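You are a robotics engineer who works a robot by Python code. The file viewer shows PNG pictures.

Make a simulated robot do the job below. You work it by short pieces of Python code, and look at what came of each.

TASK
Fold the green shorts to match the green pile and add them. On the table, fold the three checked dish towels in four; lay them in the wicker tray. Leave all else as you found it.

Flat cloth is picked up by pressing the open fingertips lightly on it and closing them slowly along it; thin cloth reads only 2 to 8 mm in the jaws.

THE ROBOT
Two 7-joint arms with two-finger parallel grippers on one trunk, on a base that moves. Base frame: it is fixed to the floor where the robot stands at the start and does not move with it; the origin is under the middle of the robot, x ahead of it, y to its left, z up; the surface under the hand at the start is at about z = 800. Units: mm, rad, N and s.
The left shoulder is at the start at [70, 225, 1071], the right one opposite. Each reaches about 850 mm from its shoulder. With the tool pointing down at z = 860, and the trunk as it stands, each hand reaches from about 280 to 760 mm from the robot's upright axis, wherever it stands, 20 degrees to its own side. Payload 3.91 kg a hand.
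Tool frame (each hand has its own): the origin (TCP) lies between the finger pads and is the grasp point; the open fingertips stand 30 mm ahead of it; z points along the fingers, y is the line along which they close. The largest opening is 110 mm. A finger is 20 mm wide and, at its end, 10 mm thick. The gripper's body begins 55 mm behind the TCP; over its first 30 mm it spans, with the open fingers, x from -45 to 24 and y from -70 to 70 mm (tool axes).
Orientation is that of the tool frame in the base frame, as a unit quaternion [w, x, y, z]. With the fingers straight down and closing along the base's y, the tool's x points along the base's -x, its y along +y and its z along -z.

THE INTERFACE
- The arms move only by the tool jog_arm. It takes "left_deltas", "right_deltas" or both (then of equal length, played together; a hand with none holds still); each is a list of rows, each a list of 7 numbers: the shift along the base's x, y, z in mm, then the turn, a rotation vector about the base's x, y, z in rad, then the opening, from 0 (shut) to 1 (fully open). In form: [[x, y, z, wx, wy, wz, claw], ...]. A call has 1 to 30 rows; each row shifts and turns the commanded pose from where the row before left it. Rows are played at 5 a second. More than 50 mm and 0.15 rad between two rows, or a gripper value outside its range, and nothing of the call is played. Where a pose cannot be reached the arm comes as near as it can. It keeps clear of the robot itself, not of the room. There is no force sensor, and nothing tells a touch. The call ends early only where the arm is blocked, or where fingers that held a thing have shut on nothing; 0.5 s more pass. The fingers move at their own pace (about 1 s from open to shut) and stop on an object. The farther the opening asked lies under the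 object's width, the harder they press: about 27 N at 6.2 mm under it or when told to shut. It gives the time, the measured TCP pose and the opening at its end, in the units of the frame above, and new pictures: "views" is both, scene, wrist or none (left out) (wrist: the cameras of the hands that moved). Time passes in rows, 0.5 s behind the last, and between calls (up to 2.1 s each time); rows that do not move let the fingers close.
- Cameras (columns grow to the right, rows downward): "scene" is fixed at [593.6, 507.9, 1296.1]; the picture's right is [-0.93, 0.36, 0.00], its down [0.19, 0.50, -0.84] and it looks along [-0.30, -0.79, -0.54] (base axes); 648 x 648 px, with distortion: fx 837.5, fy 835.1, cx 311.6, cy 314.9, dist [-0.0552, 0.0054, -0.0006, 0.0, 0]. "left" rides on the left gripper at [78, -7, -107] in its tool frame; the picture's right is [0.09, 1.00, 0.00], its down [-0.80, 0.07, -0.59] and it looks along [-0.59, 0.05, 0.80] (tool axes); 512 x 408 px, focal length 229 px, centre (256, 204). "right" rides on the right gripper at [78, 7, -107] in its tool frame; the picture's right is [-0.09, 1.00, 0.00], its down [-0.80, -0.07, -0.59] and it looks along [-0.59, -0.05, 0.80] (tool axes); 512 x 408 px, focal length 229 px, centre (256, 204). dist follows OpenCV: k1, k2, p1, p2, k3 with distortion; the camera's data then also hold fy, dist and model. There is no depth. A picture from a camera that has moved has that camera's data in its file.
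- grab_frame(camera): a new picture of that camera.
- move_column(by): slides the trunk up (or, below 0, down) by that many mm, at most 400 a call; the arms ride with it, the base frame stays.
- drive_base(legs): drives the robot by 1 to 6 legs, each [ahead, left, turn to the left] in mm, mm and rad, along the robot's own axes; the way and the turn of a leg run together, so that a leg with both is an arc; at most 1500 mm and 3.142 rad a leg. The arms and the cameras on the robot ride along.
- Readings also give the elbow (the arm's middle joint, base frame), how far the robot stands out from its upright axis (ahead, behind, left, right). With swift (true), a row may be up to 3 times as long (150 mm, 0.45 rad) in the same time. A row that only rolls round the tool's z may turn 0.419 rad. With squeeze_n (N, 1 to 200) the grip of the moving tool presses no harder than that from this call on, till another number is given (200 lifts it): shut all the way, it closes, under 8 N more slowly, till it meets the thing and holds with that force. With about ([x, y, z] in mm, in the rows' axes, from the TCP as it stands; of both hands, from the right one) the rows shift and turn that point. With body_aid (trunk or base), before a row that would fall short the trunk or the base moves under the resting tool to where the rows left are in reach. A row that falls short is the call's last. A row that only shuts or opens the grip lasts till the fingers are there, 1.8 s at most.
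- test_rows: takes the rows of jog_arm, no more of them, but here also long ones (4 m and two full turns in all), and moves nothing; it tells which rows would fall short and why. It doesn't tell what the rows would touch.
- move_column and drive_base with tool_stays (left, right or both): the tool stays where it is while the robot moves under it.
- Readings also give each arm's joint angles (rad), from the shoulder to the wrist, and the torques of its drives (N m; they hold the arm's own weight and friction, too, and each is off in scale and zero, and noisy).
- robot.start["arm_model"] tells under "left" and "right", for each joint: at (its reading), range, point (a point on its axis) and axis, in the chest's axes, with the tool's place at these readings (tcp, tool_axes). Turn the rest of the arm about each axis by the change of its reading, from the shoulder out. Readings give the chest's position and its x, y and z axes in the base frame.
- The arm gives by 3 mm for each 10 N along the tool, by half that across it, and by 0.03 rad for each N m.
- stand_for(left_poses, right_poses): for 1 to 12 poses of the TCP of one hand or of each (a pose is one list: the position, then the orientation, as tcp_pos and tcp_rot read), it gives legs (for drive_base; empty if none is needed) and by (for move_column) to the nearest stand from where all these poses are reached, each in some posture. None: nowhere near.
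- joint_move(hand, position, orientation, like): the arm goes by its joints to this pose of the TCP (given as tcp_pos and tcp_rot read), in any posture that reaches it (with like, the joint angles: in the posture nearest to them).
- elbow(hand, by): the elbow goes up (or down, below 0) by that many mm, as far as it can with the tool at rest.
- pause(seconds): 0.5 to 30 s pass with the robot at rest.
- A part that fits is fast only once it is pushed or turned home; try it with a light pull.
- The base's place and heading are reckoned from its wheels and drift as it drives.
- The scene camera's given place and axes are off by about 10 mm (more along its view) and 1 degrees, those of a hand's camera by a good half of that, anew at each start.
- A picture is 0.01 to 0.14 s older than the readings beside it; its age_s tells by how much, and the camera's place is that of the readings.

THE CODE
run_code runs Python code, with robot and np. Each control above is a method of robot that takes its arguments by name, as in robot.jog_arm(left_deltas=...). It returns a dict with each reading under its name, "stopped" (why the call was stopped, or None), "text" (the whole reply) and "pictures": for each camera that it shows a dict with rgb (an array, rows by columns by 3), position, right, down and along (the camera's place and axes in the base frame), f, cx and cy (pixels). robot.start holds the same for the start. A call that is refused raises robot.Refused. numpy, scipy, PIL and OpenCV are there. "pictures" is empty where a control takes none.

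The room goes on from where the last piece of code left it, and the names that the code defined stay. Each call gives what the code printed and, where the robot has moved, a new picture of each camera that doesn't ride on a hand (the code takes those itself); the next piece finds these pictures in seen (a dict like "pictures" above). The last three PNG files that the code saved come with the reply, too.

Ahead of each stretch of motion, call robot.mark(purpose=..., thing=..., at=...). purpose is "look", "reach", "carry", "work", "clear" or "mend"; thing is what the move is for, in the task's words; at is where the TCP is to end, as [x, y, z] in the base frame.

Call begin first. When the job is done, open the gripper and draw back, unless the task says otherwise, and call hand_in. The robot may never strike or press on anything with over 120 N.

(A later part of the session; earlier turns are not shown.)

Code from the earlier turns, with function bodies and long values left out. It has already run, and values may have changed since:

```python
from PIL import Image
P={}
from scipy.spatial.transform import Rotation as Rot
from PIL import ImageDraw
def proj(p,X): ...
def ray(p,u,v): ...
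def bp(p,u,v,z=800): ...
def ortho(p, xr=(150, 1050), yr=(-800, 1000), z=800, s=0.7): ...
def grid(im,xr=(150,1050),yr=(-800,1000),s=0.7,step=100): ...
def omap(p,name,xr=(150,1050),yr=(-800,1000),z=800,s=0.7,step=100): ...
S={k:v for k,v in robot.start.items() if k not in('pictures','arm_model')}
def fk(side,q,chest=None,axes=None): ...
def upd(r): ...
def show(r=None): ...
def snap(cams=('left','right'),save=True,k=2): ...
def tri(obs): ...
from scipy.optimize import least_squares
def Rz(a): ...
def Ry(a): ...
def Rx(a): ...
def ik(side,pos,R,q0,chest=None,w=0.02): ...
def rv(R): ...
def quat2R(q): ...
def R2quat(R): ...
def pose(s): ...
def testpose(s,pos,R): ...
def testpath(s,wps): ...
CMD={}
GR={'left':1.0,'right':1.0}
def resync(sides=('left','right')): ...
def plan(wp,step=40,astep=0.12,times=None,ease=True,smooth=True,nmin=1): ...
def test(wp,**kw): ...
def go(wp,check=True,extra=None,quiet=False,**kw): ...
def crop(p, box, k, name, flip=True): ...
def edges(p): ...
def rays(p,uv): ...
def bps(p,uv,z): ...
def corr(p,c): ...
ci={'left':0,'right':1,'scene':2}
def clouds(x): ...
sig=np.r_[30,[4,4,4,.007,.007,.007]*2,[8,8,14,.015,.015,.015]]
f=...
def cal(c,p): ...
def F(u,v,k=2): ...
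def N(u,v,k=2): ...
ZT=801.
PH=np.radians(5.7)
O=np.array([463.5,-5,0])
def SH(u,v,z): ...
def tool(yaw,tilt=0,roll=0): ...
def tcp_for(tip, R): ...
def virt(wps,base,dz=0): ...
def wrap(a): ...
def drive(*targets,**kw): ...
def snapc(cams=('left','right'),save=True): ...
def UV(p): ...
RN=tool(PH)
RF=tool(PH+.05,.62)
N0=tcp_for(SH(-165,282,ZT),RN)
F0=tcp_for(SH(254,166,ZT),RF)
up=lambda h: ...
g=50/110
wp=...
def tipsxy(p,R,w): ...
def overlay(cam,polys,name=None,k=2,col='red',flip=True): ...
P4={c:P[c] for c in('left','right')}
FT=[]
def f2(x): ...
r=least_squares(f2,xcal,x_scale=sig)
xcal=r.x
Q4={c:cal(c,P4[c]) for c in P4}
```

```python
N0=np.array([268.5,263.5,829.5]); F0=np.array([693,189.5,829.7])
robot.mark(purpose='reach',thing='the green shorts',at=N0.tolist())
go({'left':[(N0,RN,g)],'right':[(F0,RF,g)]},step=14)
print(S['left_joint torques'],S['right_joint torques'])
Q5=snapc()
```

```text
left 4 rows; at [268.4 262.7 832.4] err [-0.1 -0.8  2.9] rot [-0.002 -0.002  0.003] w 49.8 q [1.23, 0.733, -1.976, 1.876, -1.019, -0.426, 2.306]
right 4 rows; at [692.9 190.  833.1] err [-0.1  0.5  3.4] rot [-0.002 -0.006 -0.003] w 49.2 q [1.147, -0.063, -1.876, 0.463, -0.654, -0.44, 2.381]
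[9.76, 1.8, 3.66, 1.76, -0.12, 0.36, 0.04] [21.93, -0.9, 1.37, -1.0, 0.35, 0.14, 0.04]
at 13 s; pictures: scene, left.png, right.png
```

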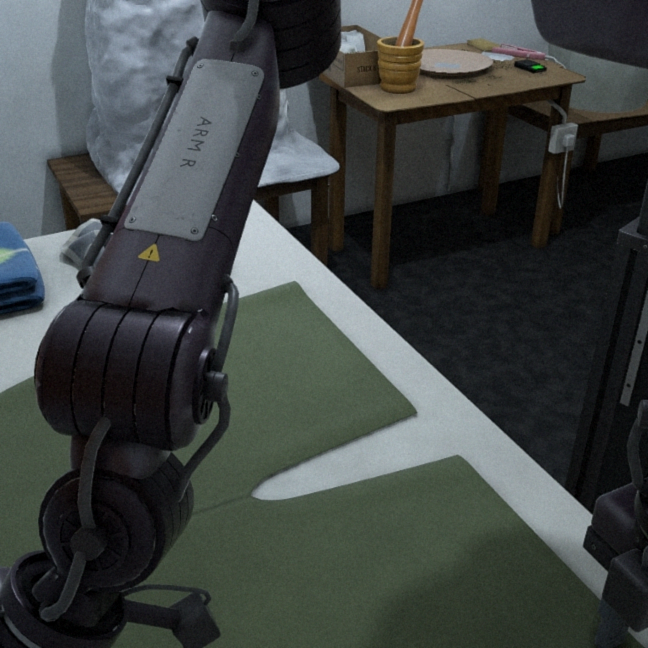

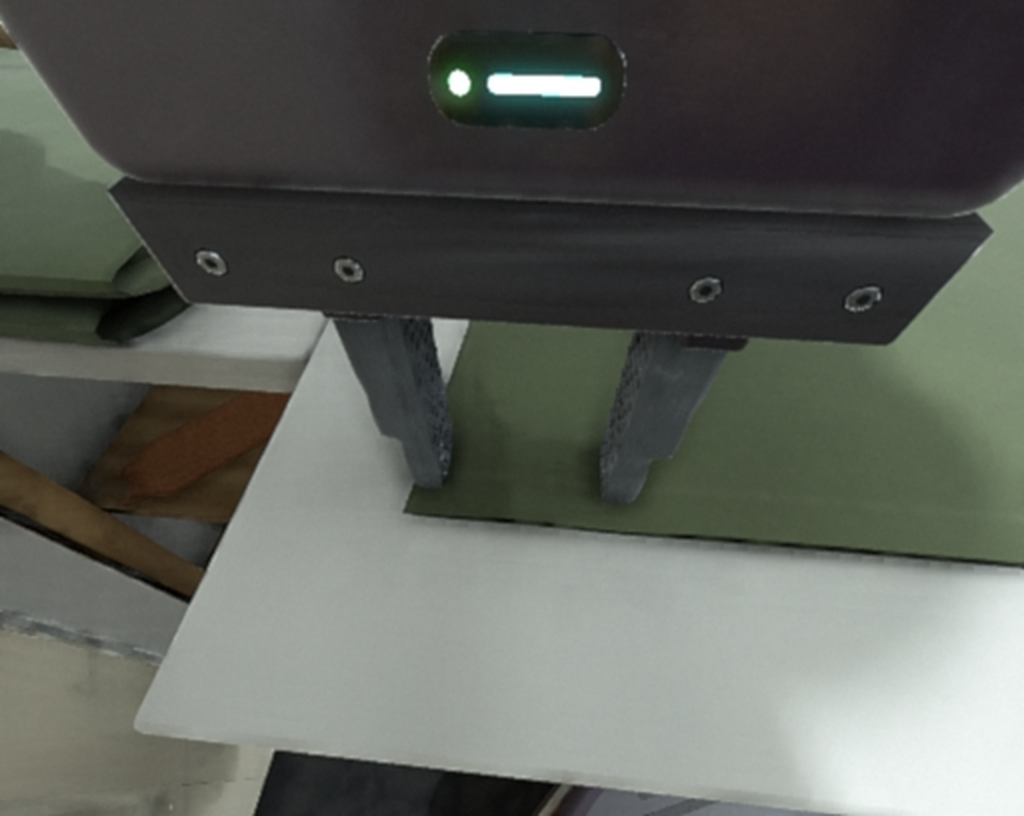

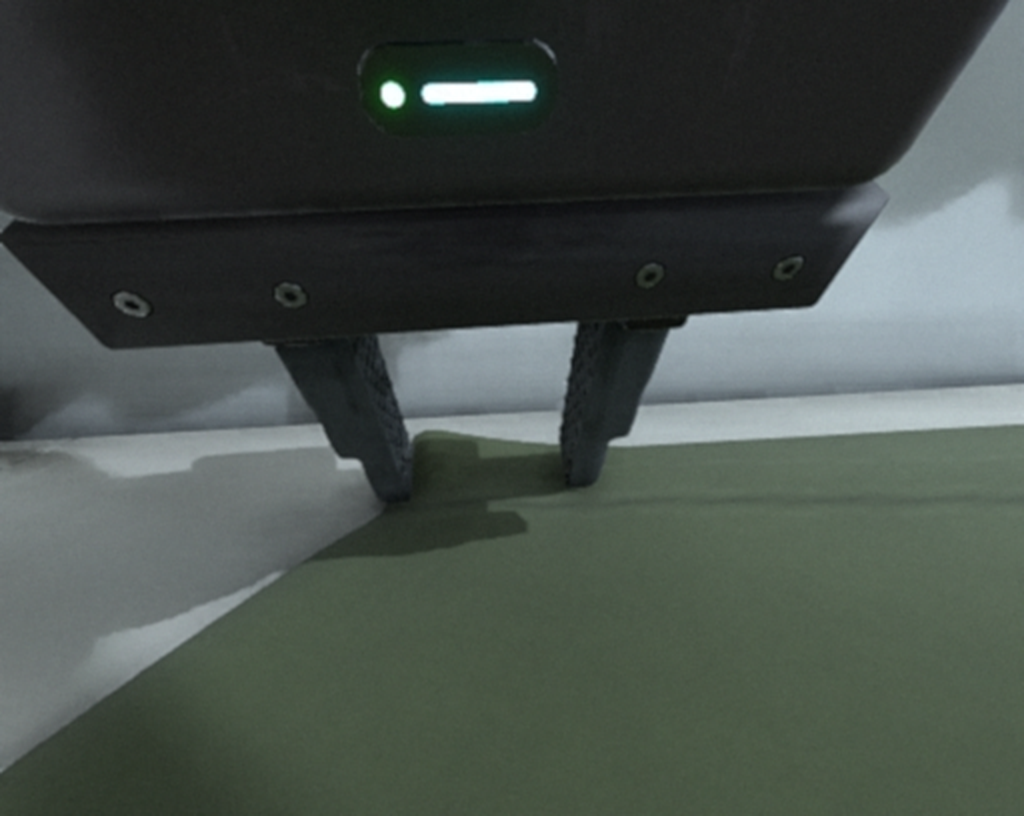

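```python
def rawjog(rows,**kw):
    r=upd(robot.jog_arm(**{s+'_deltas':[[float(x) for x in a] for a in rr] for s,rr in rows.items()},**kw))
    for s,rr in rows.items():
        p,R=CMD[s]
        for a in rr: p=p+np.array(a[:3]); R=Rot.from_rotvec(a[3:6]).as_matrix()@R
        CMD[s]=(p,R); GR[s]=float(rr[-1][6])
    if r['stopped']: print(r['text']); resync(list(rows))
    for s in rows:
        p,R=pose(s); print(s,'at',p,'err',(p-CMD[s][0]).round(1),'w',S[s+'_grip_width'],'stopped',r['stopped'])
    return r
def pinch(shift,n=6):
    rows={}
    for s,d in shift.items():
        d=np.array(d,float); gs=np.linspace(GR[s],0,n+1)[1:].tolist()+[0]
        rows[s]=[list(d/n*(i>0))+[0,0,0,gs[i]] for i in range(n+1)]
    return rawjog(rows)
vdir=Rz(PH)@np.array([0,1.,0]); udir=Rz(PH)@np.array([1.,0,0])
robot.mark(purpose='reach',thing='the green shorts',at=(N0-20*vdir).tolist())
pinch({'left':-20*vdir,'right':-20*RF[:,1]})
Q6=snapc()
```

```text
left at [271.8 245.  832.5] err [1.3 1.4 3. ] w 4.2 stopped None
right at [695.3 174.7 833.5] err [-0.7  5.   3.8] w 7.0 stopped None
at 16 s; pictures: scene, left.png, right.png
```

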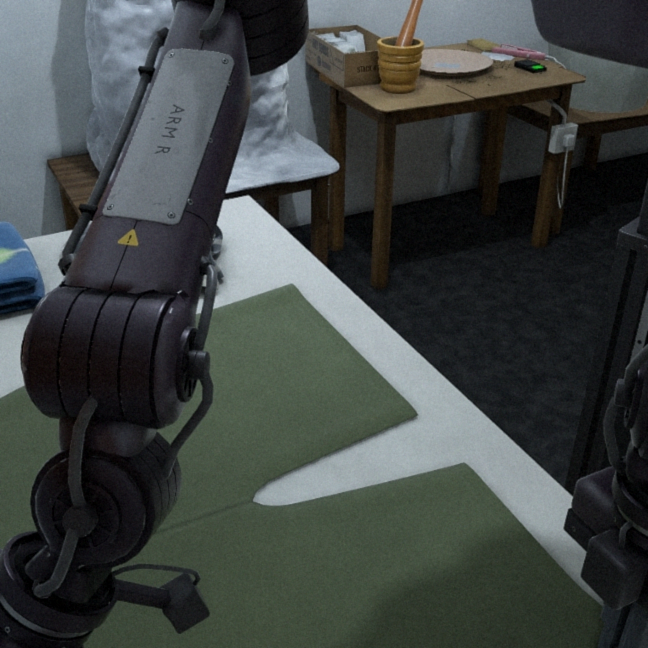

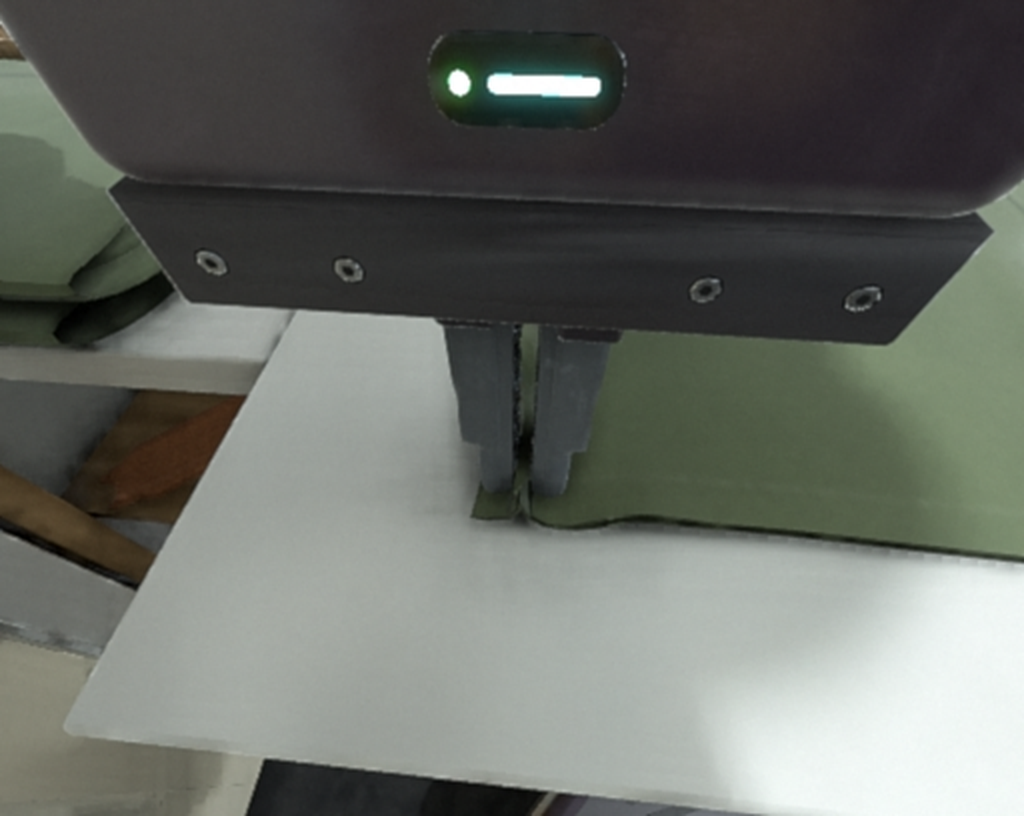

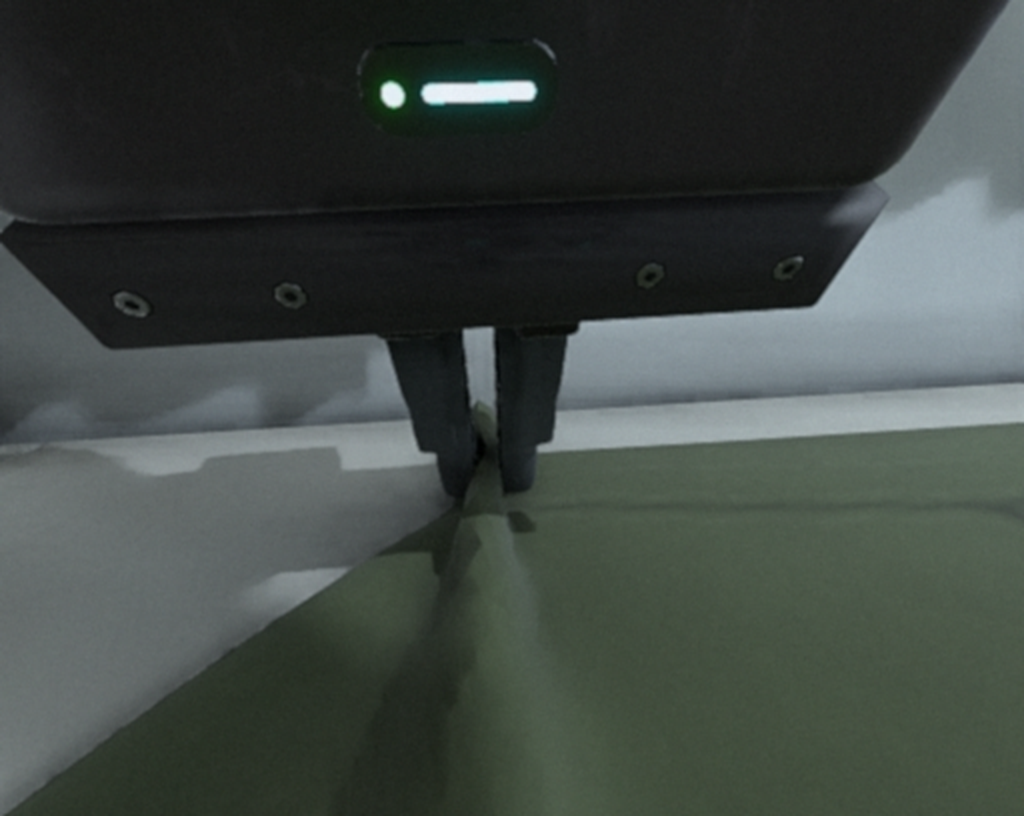

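```python
Sc=cal('scene',seen['scene'])
for uv in [(253,501),(292,284),(418,415),(466,463)]:
    X=bp(Sc,uv[0]+.5,uv[1]+.5,802); print(uv,X.round(0),UV(X-O).round(0))
print('tcp uv',UV(pose('left')[0]-O),UV(pose('right')[0]-O))
B0=np.array(S['robot x, y, heading'])
RF2=tool(PH,.68)
for trav in [200,230,260]:
    B1=(B0[0]+trav*np.sin(.08),B0[1]-trav*np.cos(.08),B0[2])
    l=[(tcp_for(SH(-165,235,ZT+65),RN),RN,0),(tcp_for(SH(-165,130,ZT+130),RN),RN,0)]+virt([(tcp_for(SH(-165,-190,ZT+75),RN),RN,0),(tcp_for(SH(-165,-243,ZT+8),RN),RN,0),(tcp_for(SH(-165,-290,ZT+50),RN),RN,0)],B1)
    r=[(tcp_for(SH(254,146,ZT+25),RF2),RF2,0),(tcp_for(SH(254,130,ZT+60),RF2),RF2,0)]+virt([(tcp_for(SH(254,-112,ZT+35),RF2),RF2,0),(tcp_for(SH(254,-125,ZT+8),RF2),RF2,0),(tcp_for(SH(254,-170,ZT+50),RF2),RF2,0)],B1)
    print(trav,test({'left':l,'right':r}))
```

```text
(253, 501) [466.   5. 802.] [  3.  10. 802.]
(292, 284) [ 312. -333.  802.] [-183. -311.  802.]
(418, 415) [283. -51. 802.] [-184.  -28.  802.]
(466, 463) [274.  26. 802.] [-186.   49.  802.]
tcp uv [-165.922  267.803  832.5  ] [248.502 155.789 833.5  ]
200 13 rows: left hand would fall short: row 6, 7, 13 (row 6: joint 5, 7 at its end (1 is at the shoulder); short by 8.0 mm and 0.0 rad; the last pose is in reach with the trunk moved by -600.0 mm; with body_aid the robot looks for a place from which the rows are in reach)
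230 13 rows: left hand would fall short: row 7 (row 7: joint 5, 7 at its end (1 is at the shoulder); short by 13.0 mm and 0.017 rad; the last pose is in reach with the trunk moved by -450.0 mm; with body_aid the robot looks for a place from which the rows are in reach)
260 12 rows: every row is in reach
at 16 s; pictures: scene
```

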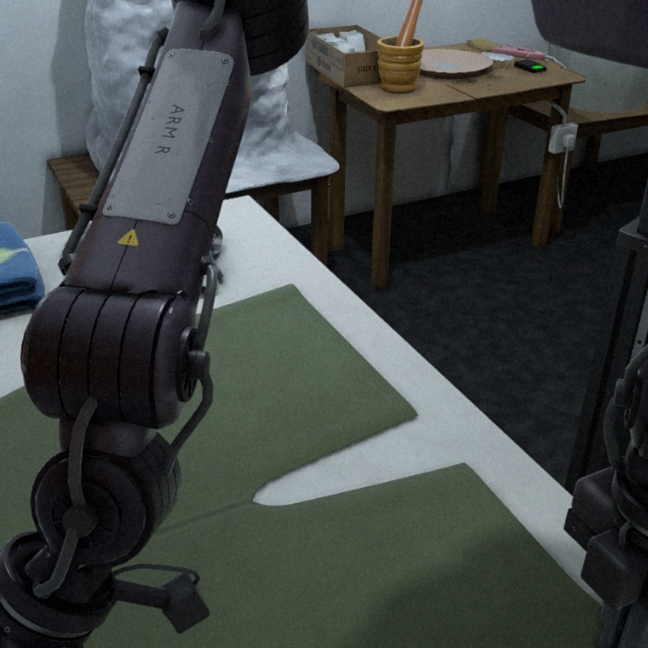

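```python
robot.mark(purpose='work',thing='the green shorts',at=tcp_for(SH(-165,-243,ZT+8),RN).tolist())
go({'left':[(tcp_for(SH(-165,240,ZT+70),RN),RN,0),(tcp_for(SH(-165,140,ZT+135),RN),RN,0)],
    'right':[(tcp_for(SH(256,152,ZT+25),RF2),RF2,0),(tcp_for(SH(256,140,ZT+58),RF2),RF2,0)]},step=25)
Q7=snapc()
```

```text
left 9 rows; at [285.9 117.8 965.3] err [ 0.5 -0.1 -0.7] rot [ 0.002 -0.004  0.003] w 4.2 q [1.497, 0.295, -1.84, 2.108, -1.358, -0.216, 3.028]
right 9 rows; at [694.1 158.9 888.1] err [ 0.8  0.3 -0.5] rot [0.002 0.004 0.001] w 6.0 q [1.288, 0.187, -1.869, 0.935, -0.785, -0.625, 2.587]
at 19 s; pictures: scene, left.png, right.png
```

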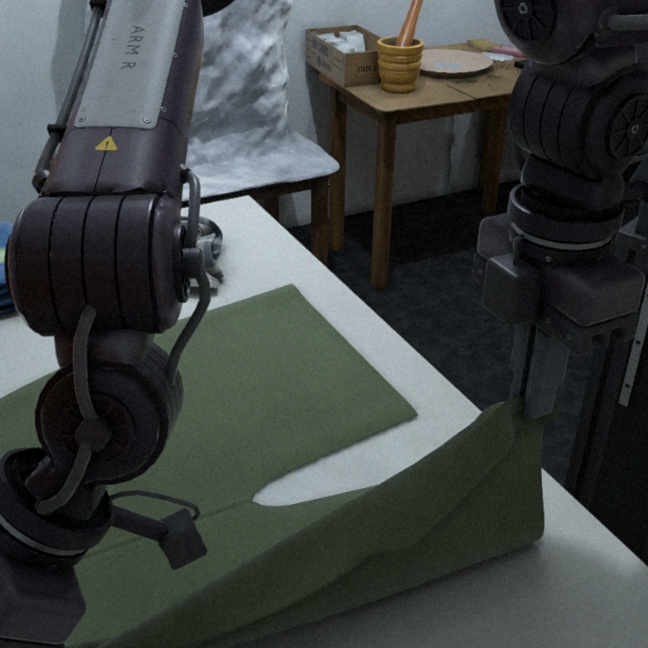

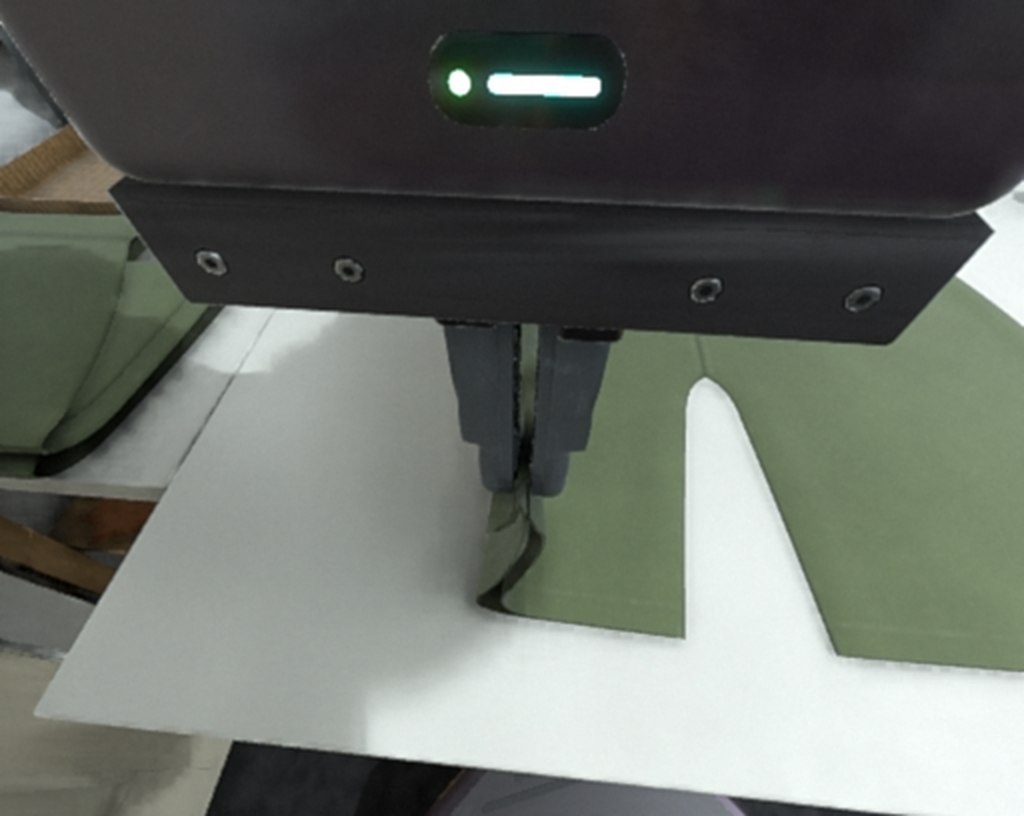

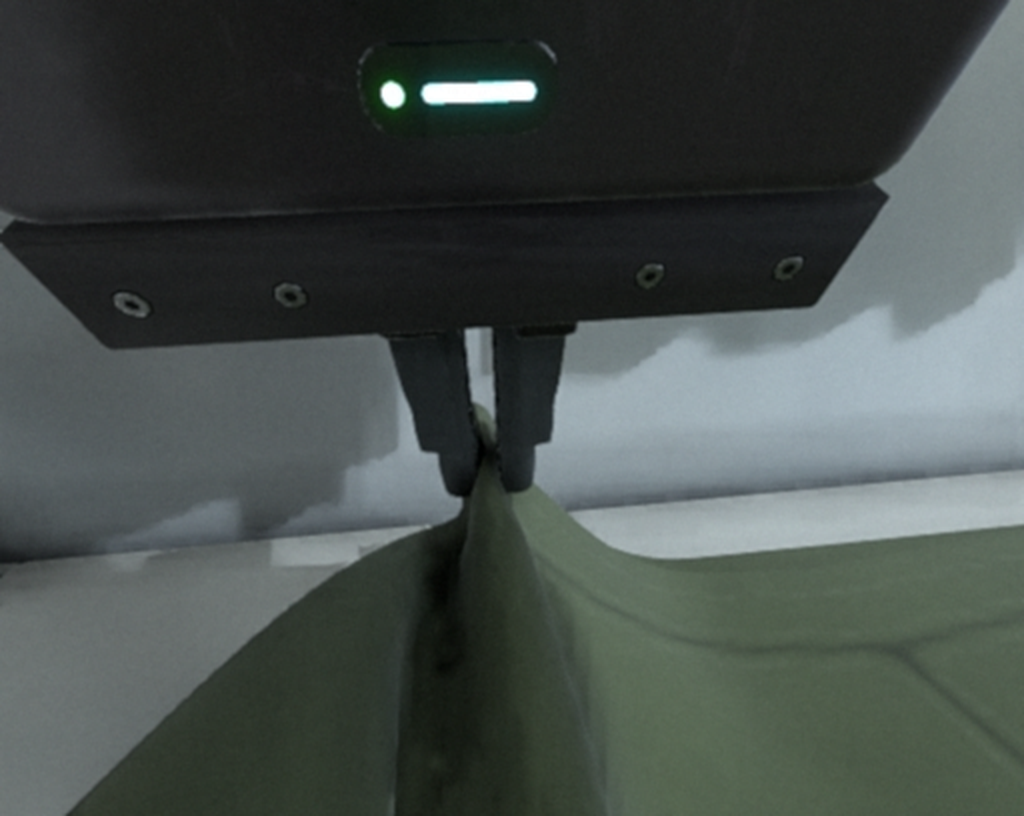

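```python
B0=np.array(S['robot x, y, heading']); trav=245
B1=(B0[0]+trav*np.sin(.09),B0[1]-trav*np.cos(.09),B0[2])
drive(B1); Q8=snapc()
print('tcp uv',UV(pose('left')[0]-O),UV(pose('right')[0]-O))
```

```text
base [  53.8   -272.6      0.441] stopped None t 21.0 L [310.8, -127.0, 965.4] R [719.2, -86.4, 887.8] 4.2 6.0
tcp uv [-164.062 -106.231  965.4  ] [ 246.351 -106.394  887.8  ]
at 22 s; pictures: scene, left.png, right.png
```

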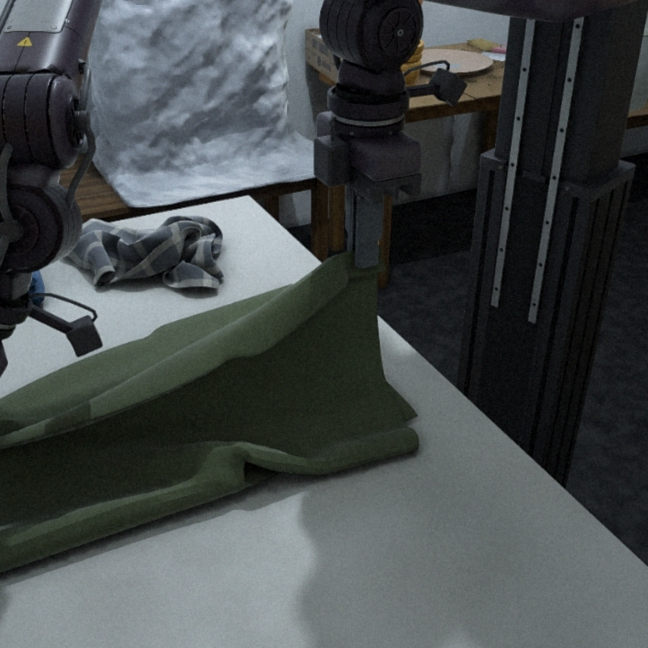

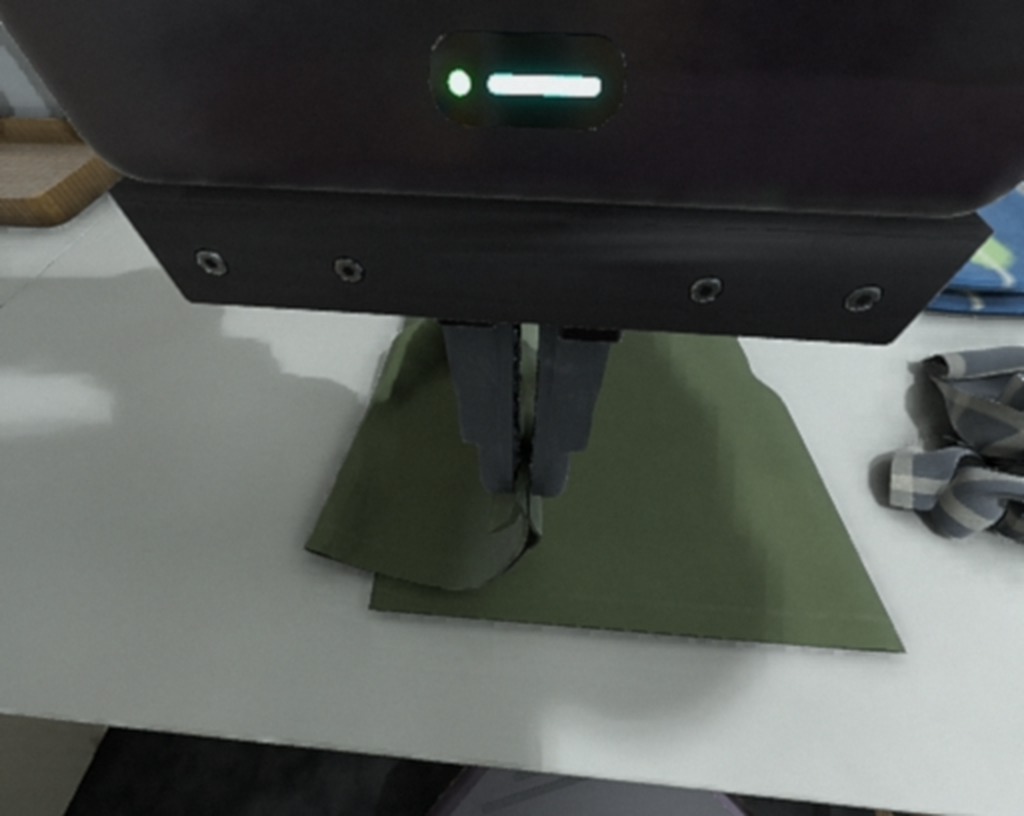

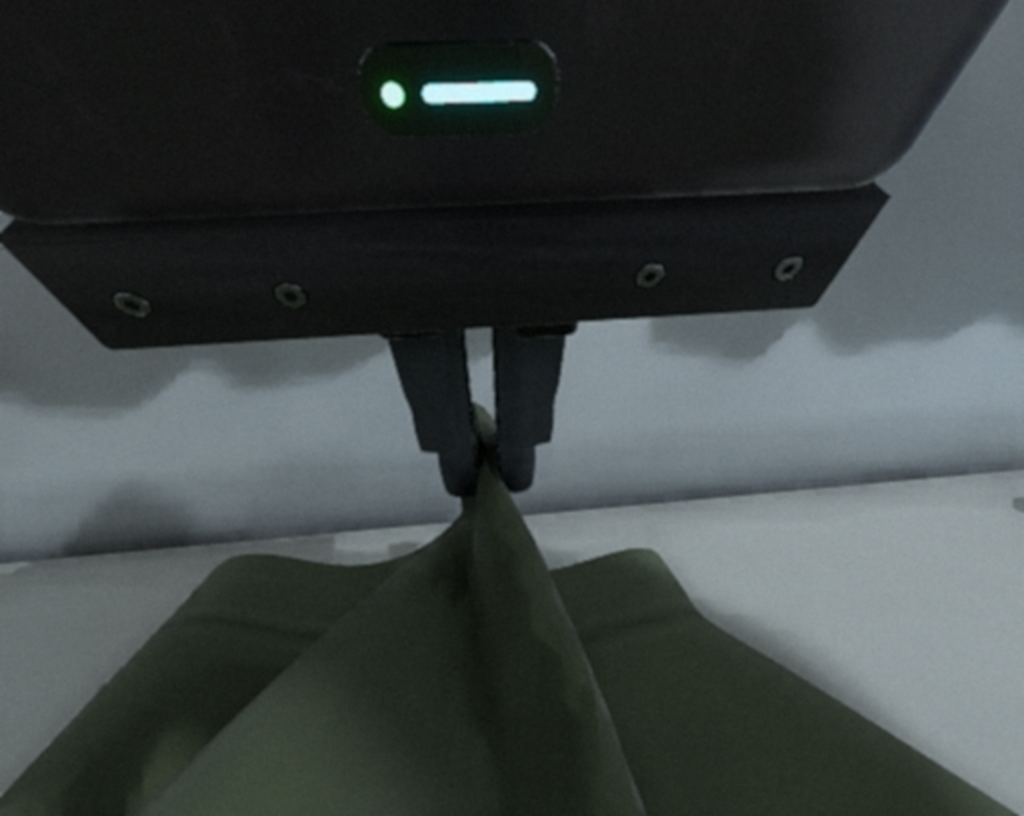

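```python
def uvp(cam,u,v,z=802): return UV(bp(cam,*F(u,v),z=z)-O).round(1)
print('hem out',uvp(Q8['left'],906,653),'hem in',uvp(Q8['left'],369,609),'top inner hem',uvp(Q8['left'],305,547,812))
print('waist seam R',uvp(Q8['right'],700,612,803),'corner',uvp(Q8['right'],657,550,807),'fold',uvp(Q8['right'],235,556,820),uvp(Q8['right'],180,622,815))
```

```text
hem out [-179.5 -306.4  802. ] hem in [-185.7  -22.2  802. ] top inner hem [-158.5   21.   812. ]
waist seam R [ 258.5 -177.9  803. ] corner [ 293.9 -175.7  807. ] fold [298.7   3.2 820. ] [265.9   6.7 815. ]
at 22 s; pictures: none, as the robot has not moved
```

```python
RN2=tool(PH+.01)
wp={'left':[(tcp_for(SH(-161,-195,ZT+80),RN2),RN2,0),(tcp_for(SH(-159,-244,ZT+11),RN2),RN2,0)],
    'right':[(tcp_for(SH(257,-113,ZT+38),RF2),RF2,0),(tcp_for(SH(259,-118,ZT+11),RF2),RF2,0)]}
print(test(wp,step=25))
go(wp,step=25); Q9=snapc()
```

```text
9 rows: every row is in reach
left 9 rows; at [ 329.7 -262.7  842.2] err [0.2 0.9 0.2] rot [ 0.004  0.    -0.003] w 4.5 q [1.094, -0.155, -1.902, 1.506, -1.292, -0.459, 2.911]
right 9 rows; at [721.7 -97.8 841.8] err [-0.2 -0.   0.2] rot [ 0.001 -0.     0.001] w 6.2 q [1.204, 0.152, -1.918, 0.817, -0.66, -0.593, 2.527]
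at 24 s; pictures: scene, left.png, right.png
```

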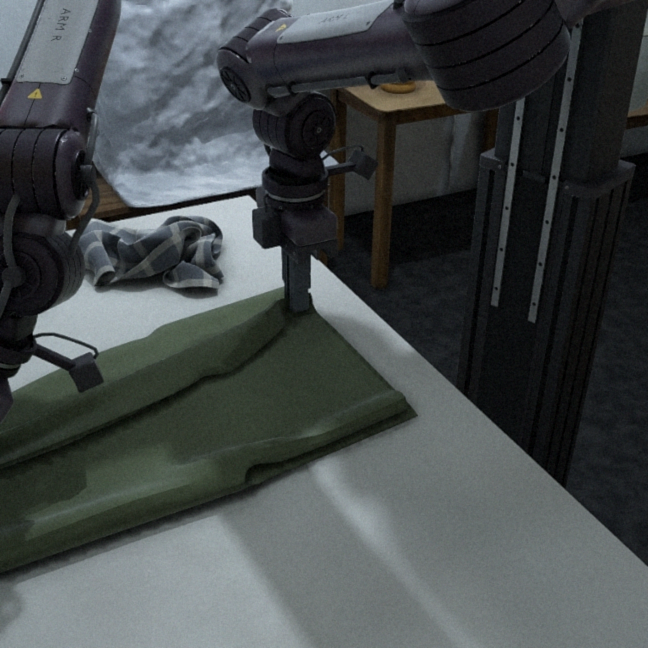

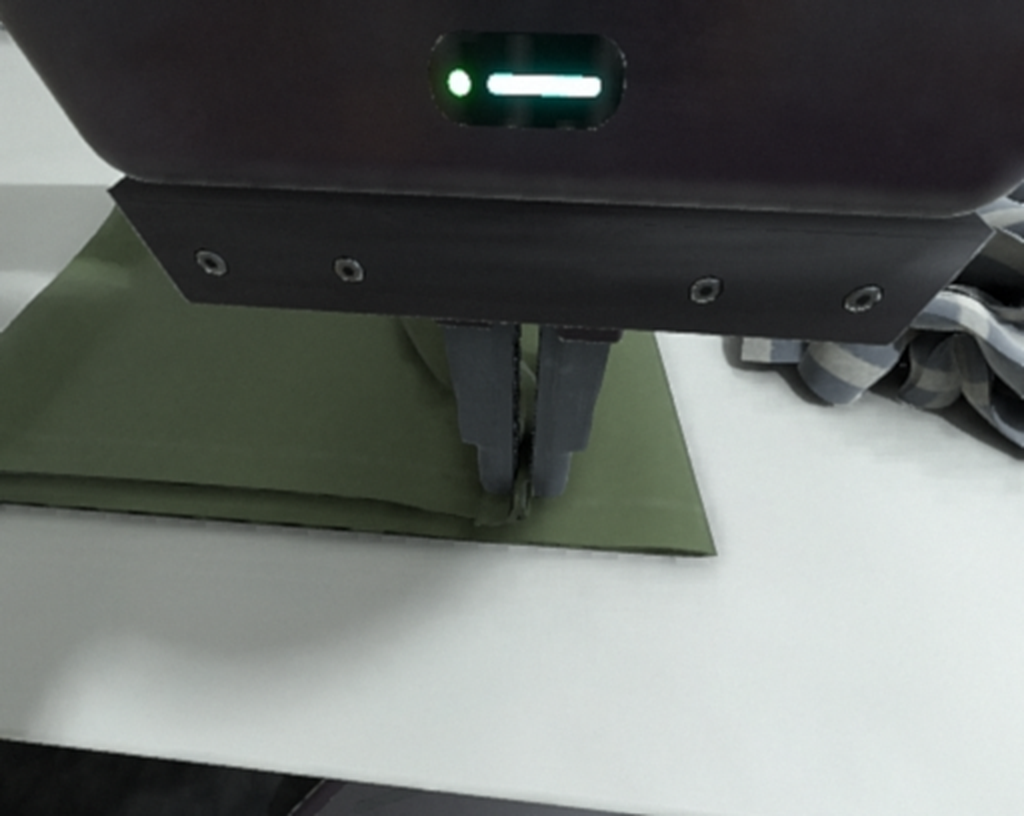

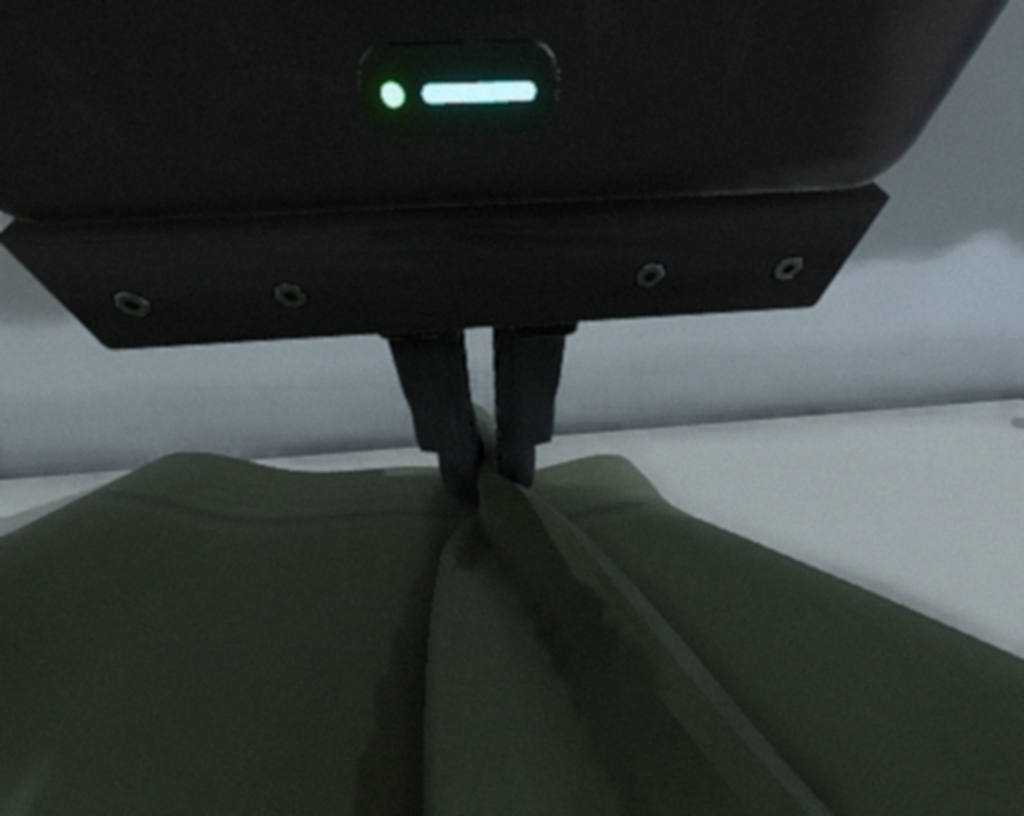

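```python
def scenezoom(box=(0,200,500,648),k=3,name='sz.png',img=None):
    a=(seen['scene'] if img is None else img)['rgb'].astype(float); a=(255*(a/255)**0.75).astype('u1')
    Image.fromarray(a).crop(box).resize(((box[2]-box[0])*k,(box[3]-box[1])*k),Image.BICUBIC).save(name)
robot.mark(purpose='clear',thing='the green shorts',at=tcp_for(SH(-159,-300,ZT+70),RN2).tolist())
g=24/110
rawjog({'left':[[0,0,0,0,0,0,g]],'right':[[0,0,0,0,0,0,g]]})
wp={'left':[(tcp_for(SH(-159,-255,ZT+17),RN2),RN2,g),(tcp_for(SH(-159,-305,ZT+20),RN2),RN2,g),(tcp_for(SH(-140,-280,ZT+85),RN2),RN2,.4)],
    'right':[(tcp_for(SH(259,-129,ZT+17),RF2),RF2,g),(tcp_for(SH(259,-185,ZT+20),RF2),RF2,g),(tcp_for(SH(215,-190,ZT+85),RF2),RF2,.4)]}
print(test(wp,step=25))
Q=snapc(('left','right','scene'),save=False); scenezoom(img=P['scene'])
crop(P['left'],(300,300,800,650),2,'z.png')
```

```text
left at [ 329.8 -261.8  842. ] err [0.3 1.8 0. ] w 24.5 stopped None
right at [721.7 -97.1 841.3] err [-0.2  0.7 -0.3] w 24.2 stopped None
7 rows: left hand would fall short: row 3 (row 3: the arm would meet the robot's body; short by 10.0 mm and 0.0 rad; another posture of the arm reaches the last pose; with body_aid the robot looks for a place from which the rows are in reach)
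at 26 s; pictures: scene, sz.png, z.png
```

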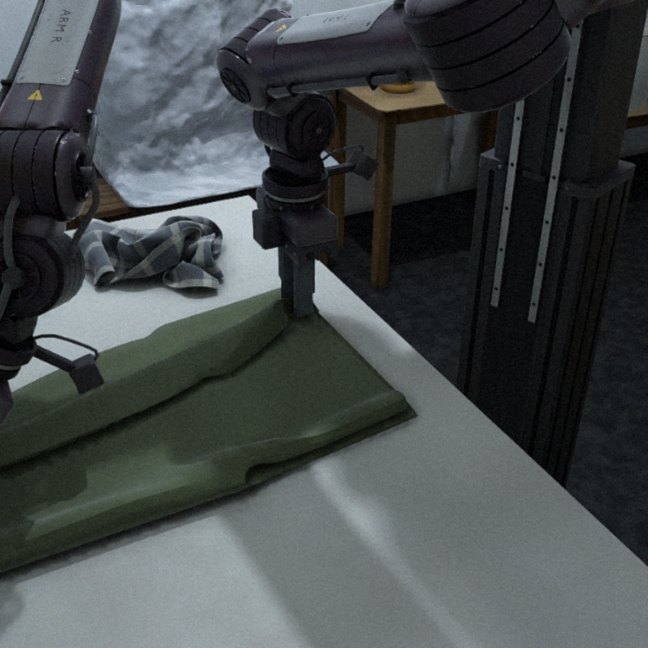

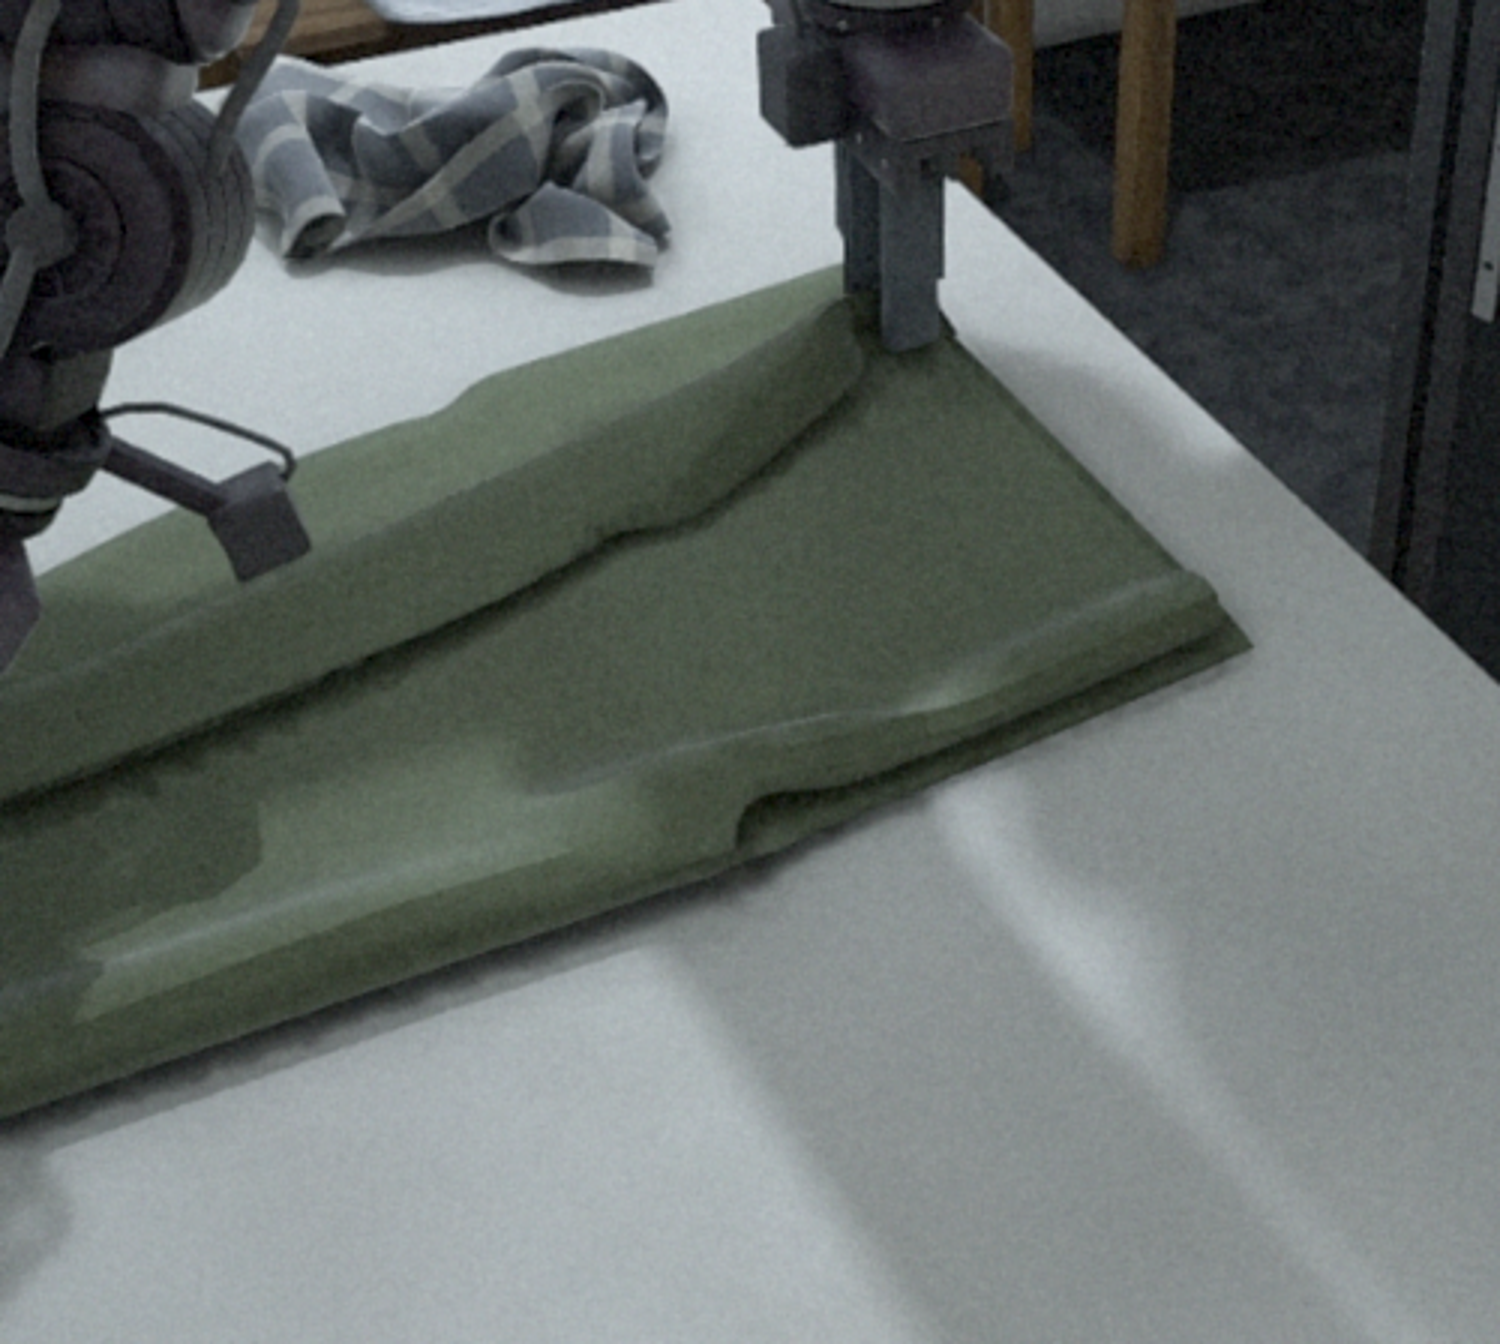

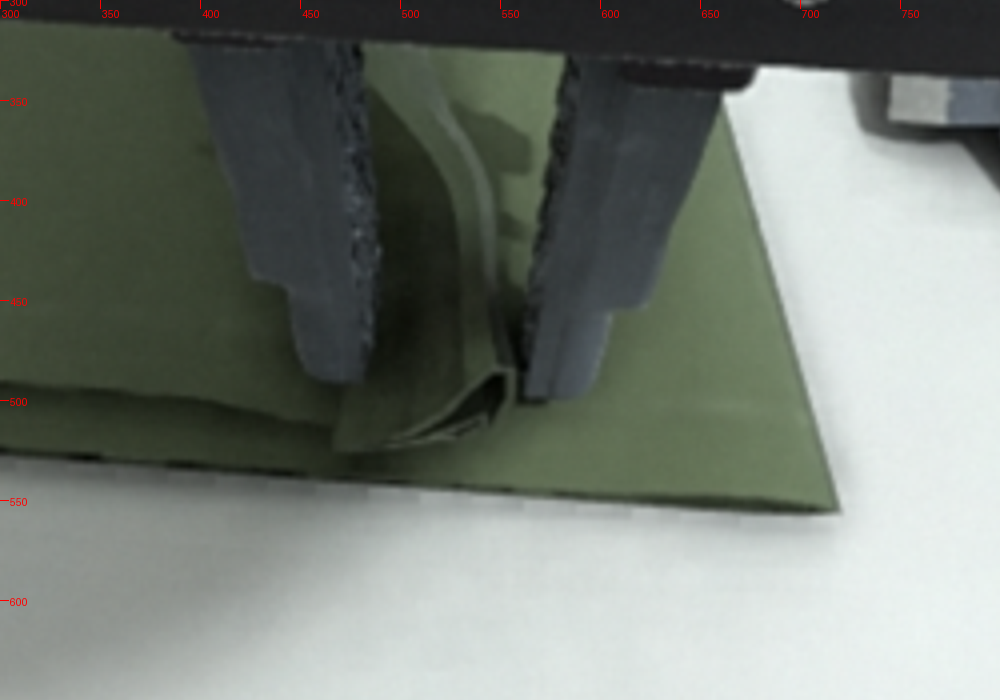

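```python
def tipc(tip,R): return np.array(tip,float)-30*R[:,2]
Ra=tool(PH,0,-.12); Rb=tool(PH,0,-.3)
wp={'left':[(tipc(SH(-159,-272,812.5),Ra),Ra,g),(tipc(SH(-159,-322,814),Rb),Rb,g),(tipc(SH(-140,-305,880),Rb),Rb,.4)],
    'right':[(tcp_for(SH(259,-146,810.5),RF2),RF2,g),(tcp_for(SH(259,-196,810),RF2),RF2,g),(tcp_for(SH(215,-195,885),RF2),RF2,.4)]}
print(test(wp,step=20))
go(wp,step=20,times=[1.6,2.6,3])
Q=snapc(('left','right','scene')); scenezoom(img=P['scene'],name='scene.png')
```

```text
10 rows: every row is in reach
left 9 rows; at [ 353.4 -311.8  908.4] err [-0.2  1.8 -0.3] rot [ 0.001  0.001 -0.   ] w 44.2 q [1.148, -0.045, -1.751, 1.663, -1.136, -0.361, 2.822]
right 9 rows; at [ 685.5 -177.   914.6] err [-0.3  1.8 -0. ] rot [-0.002 -0.004  0.004] w 44.2 q [1.328, 0.557, -1.838, 1.457, -0.853, -0.798, 2.66]
at 28 s; pictures: scene, left.png, right.png, scene.png
```

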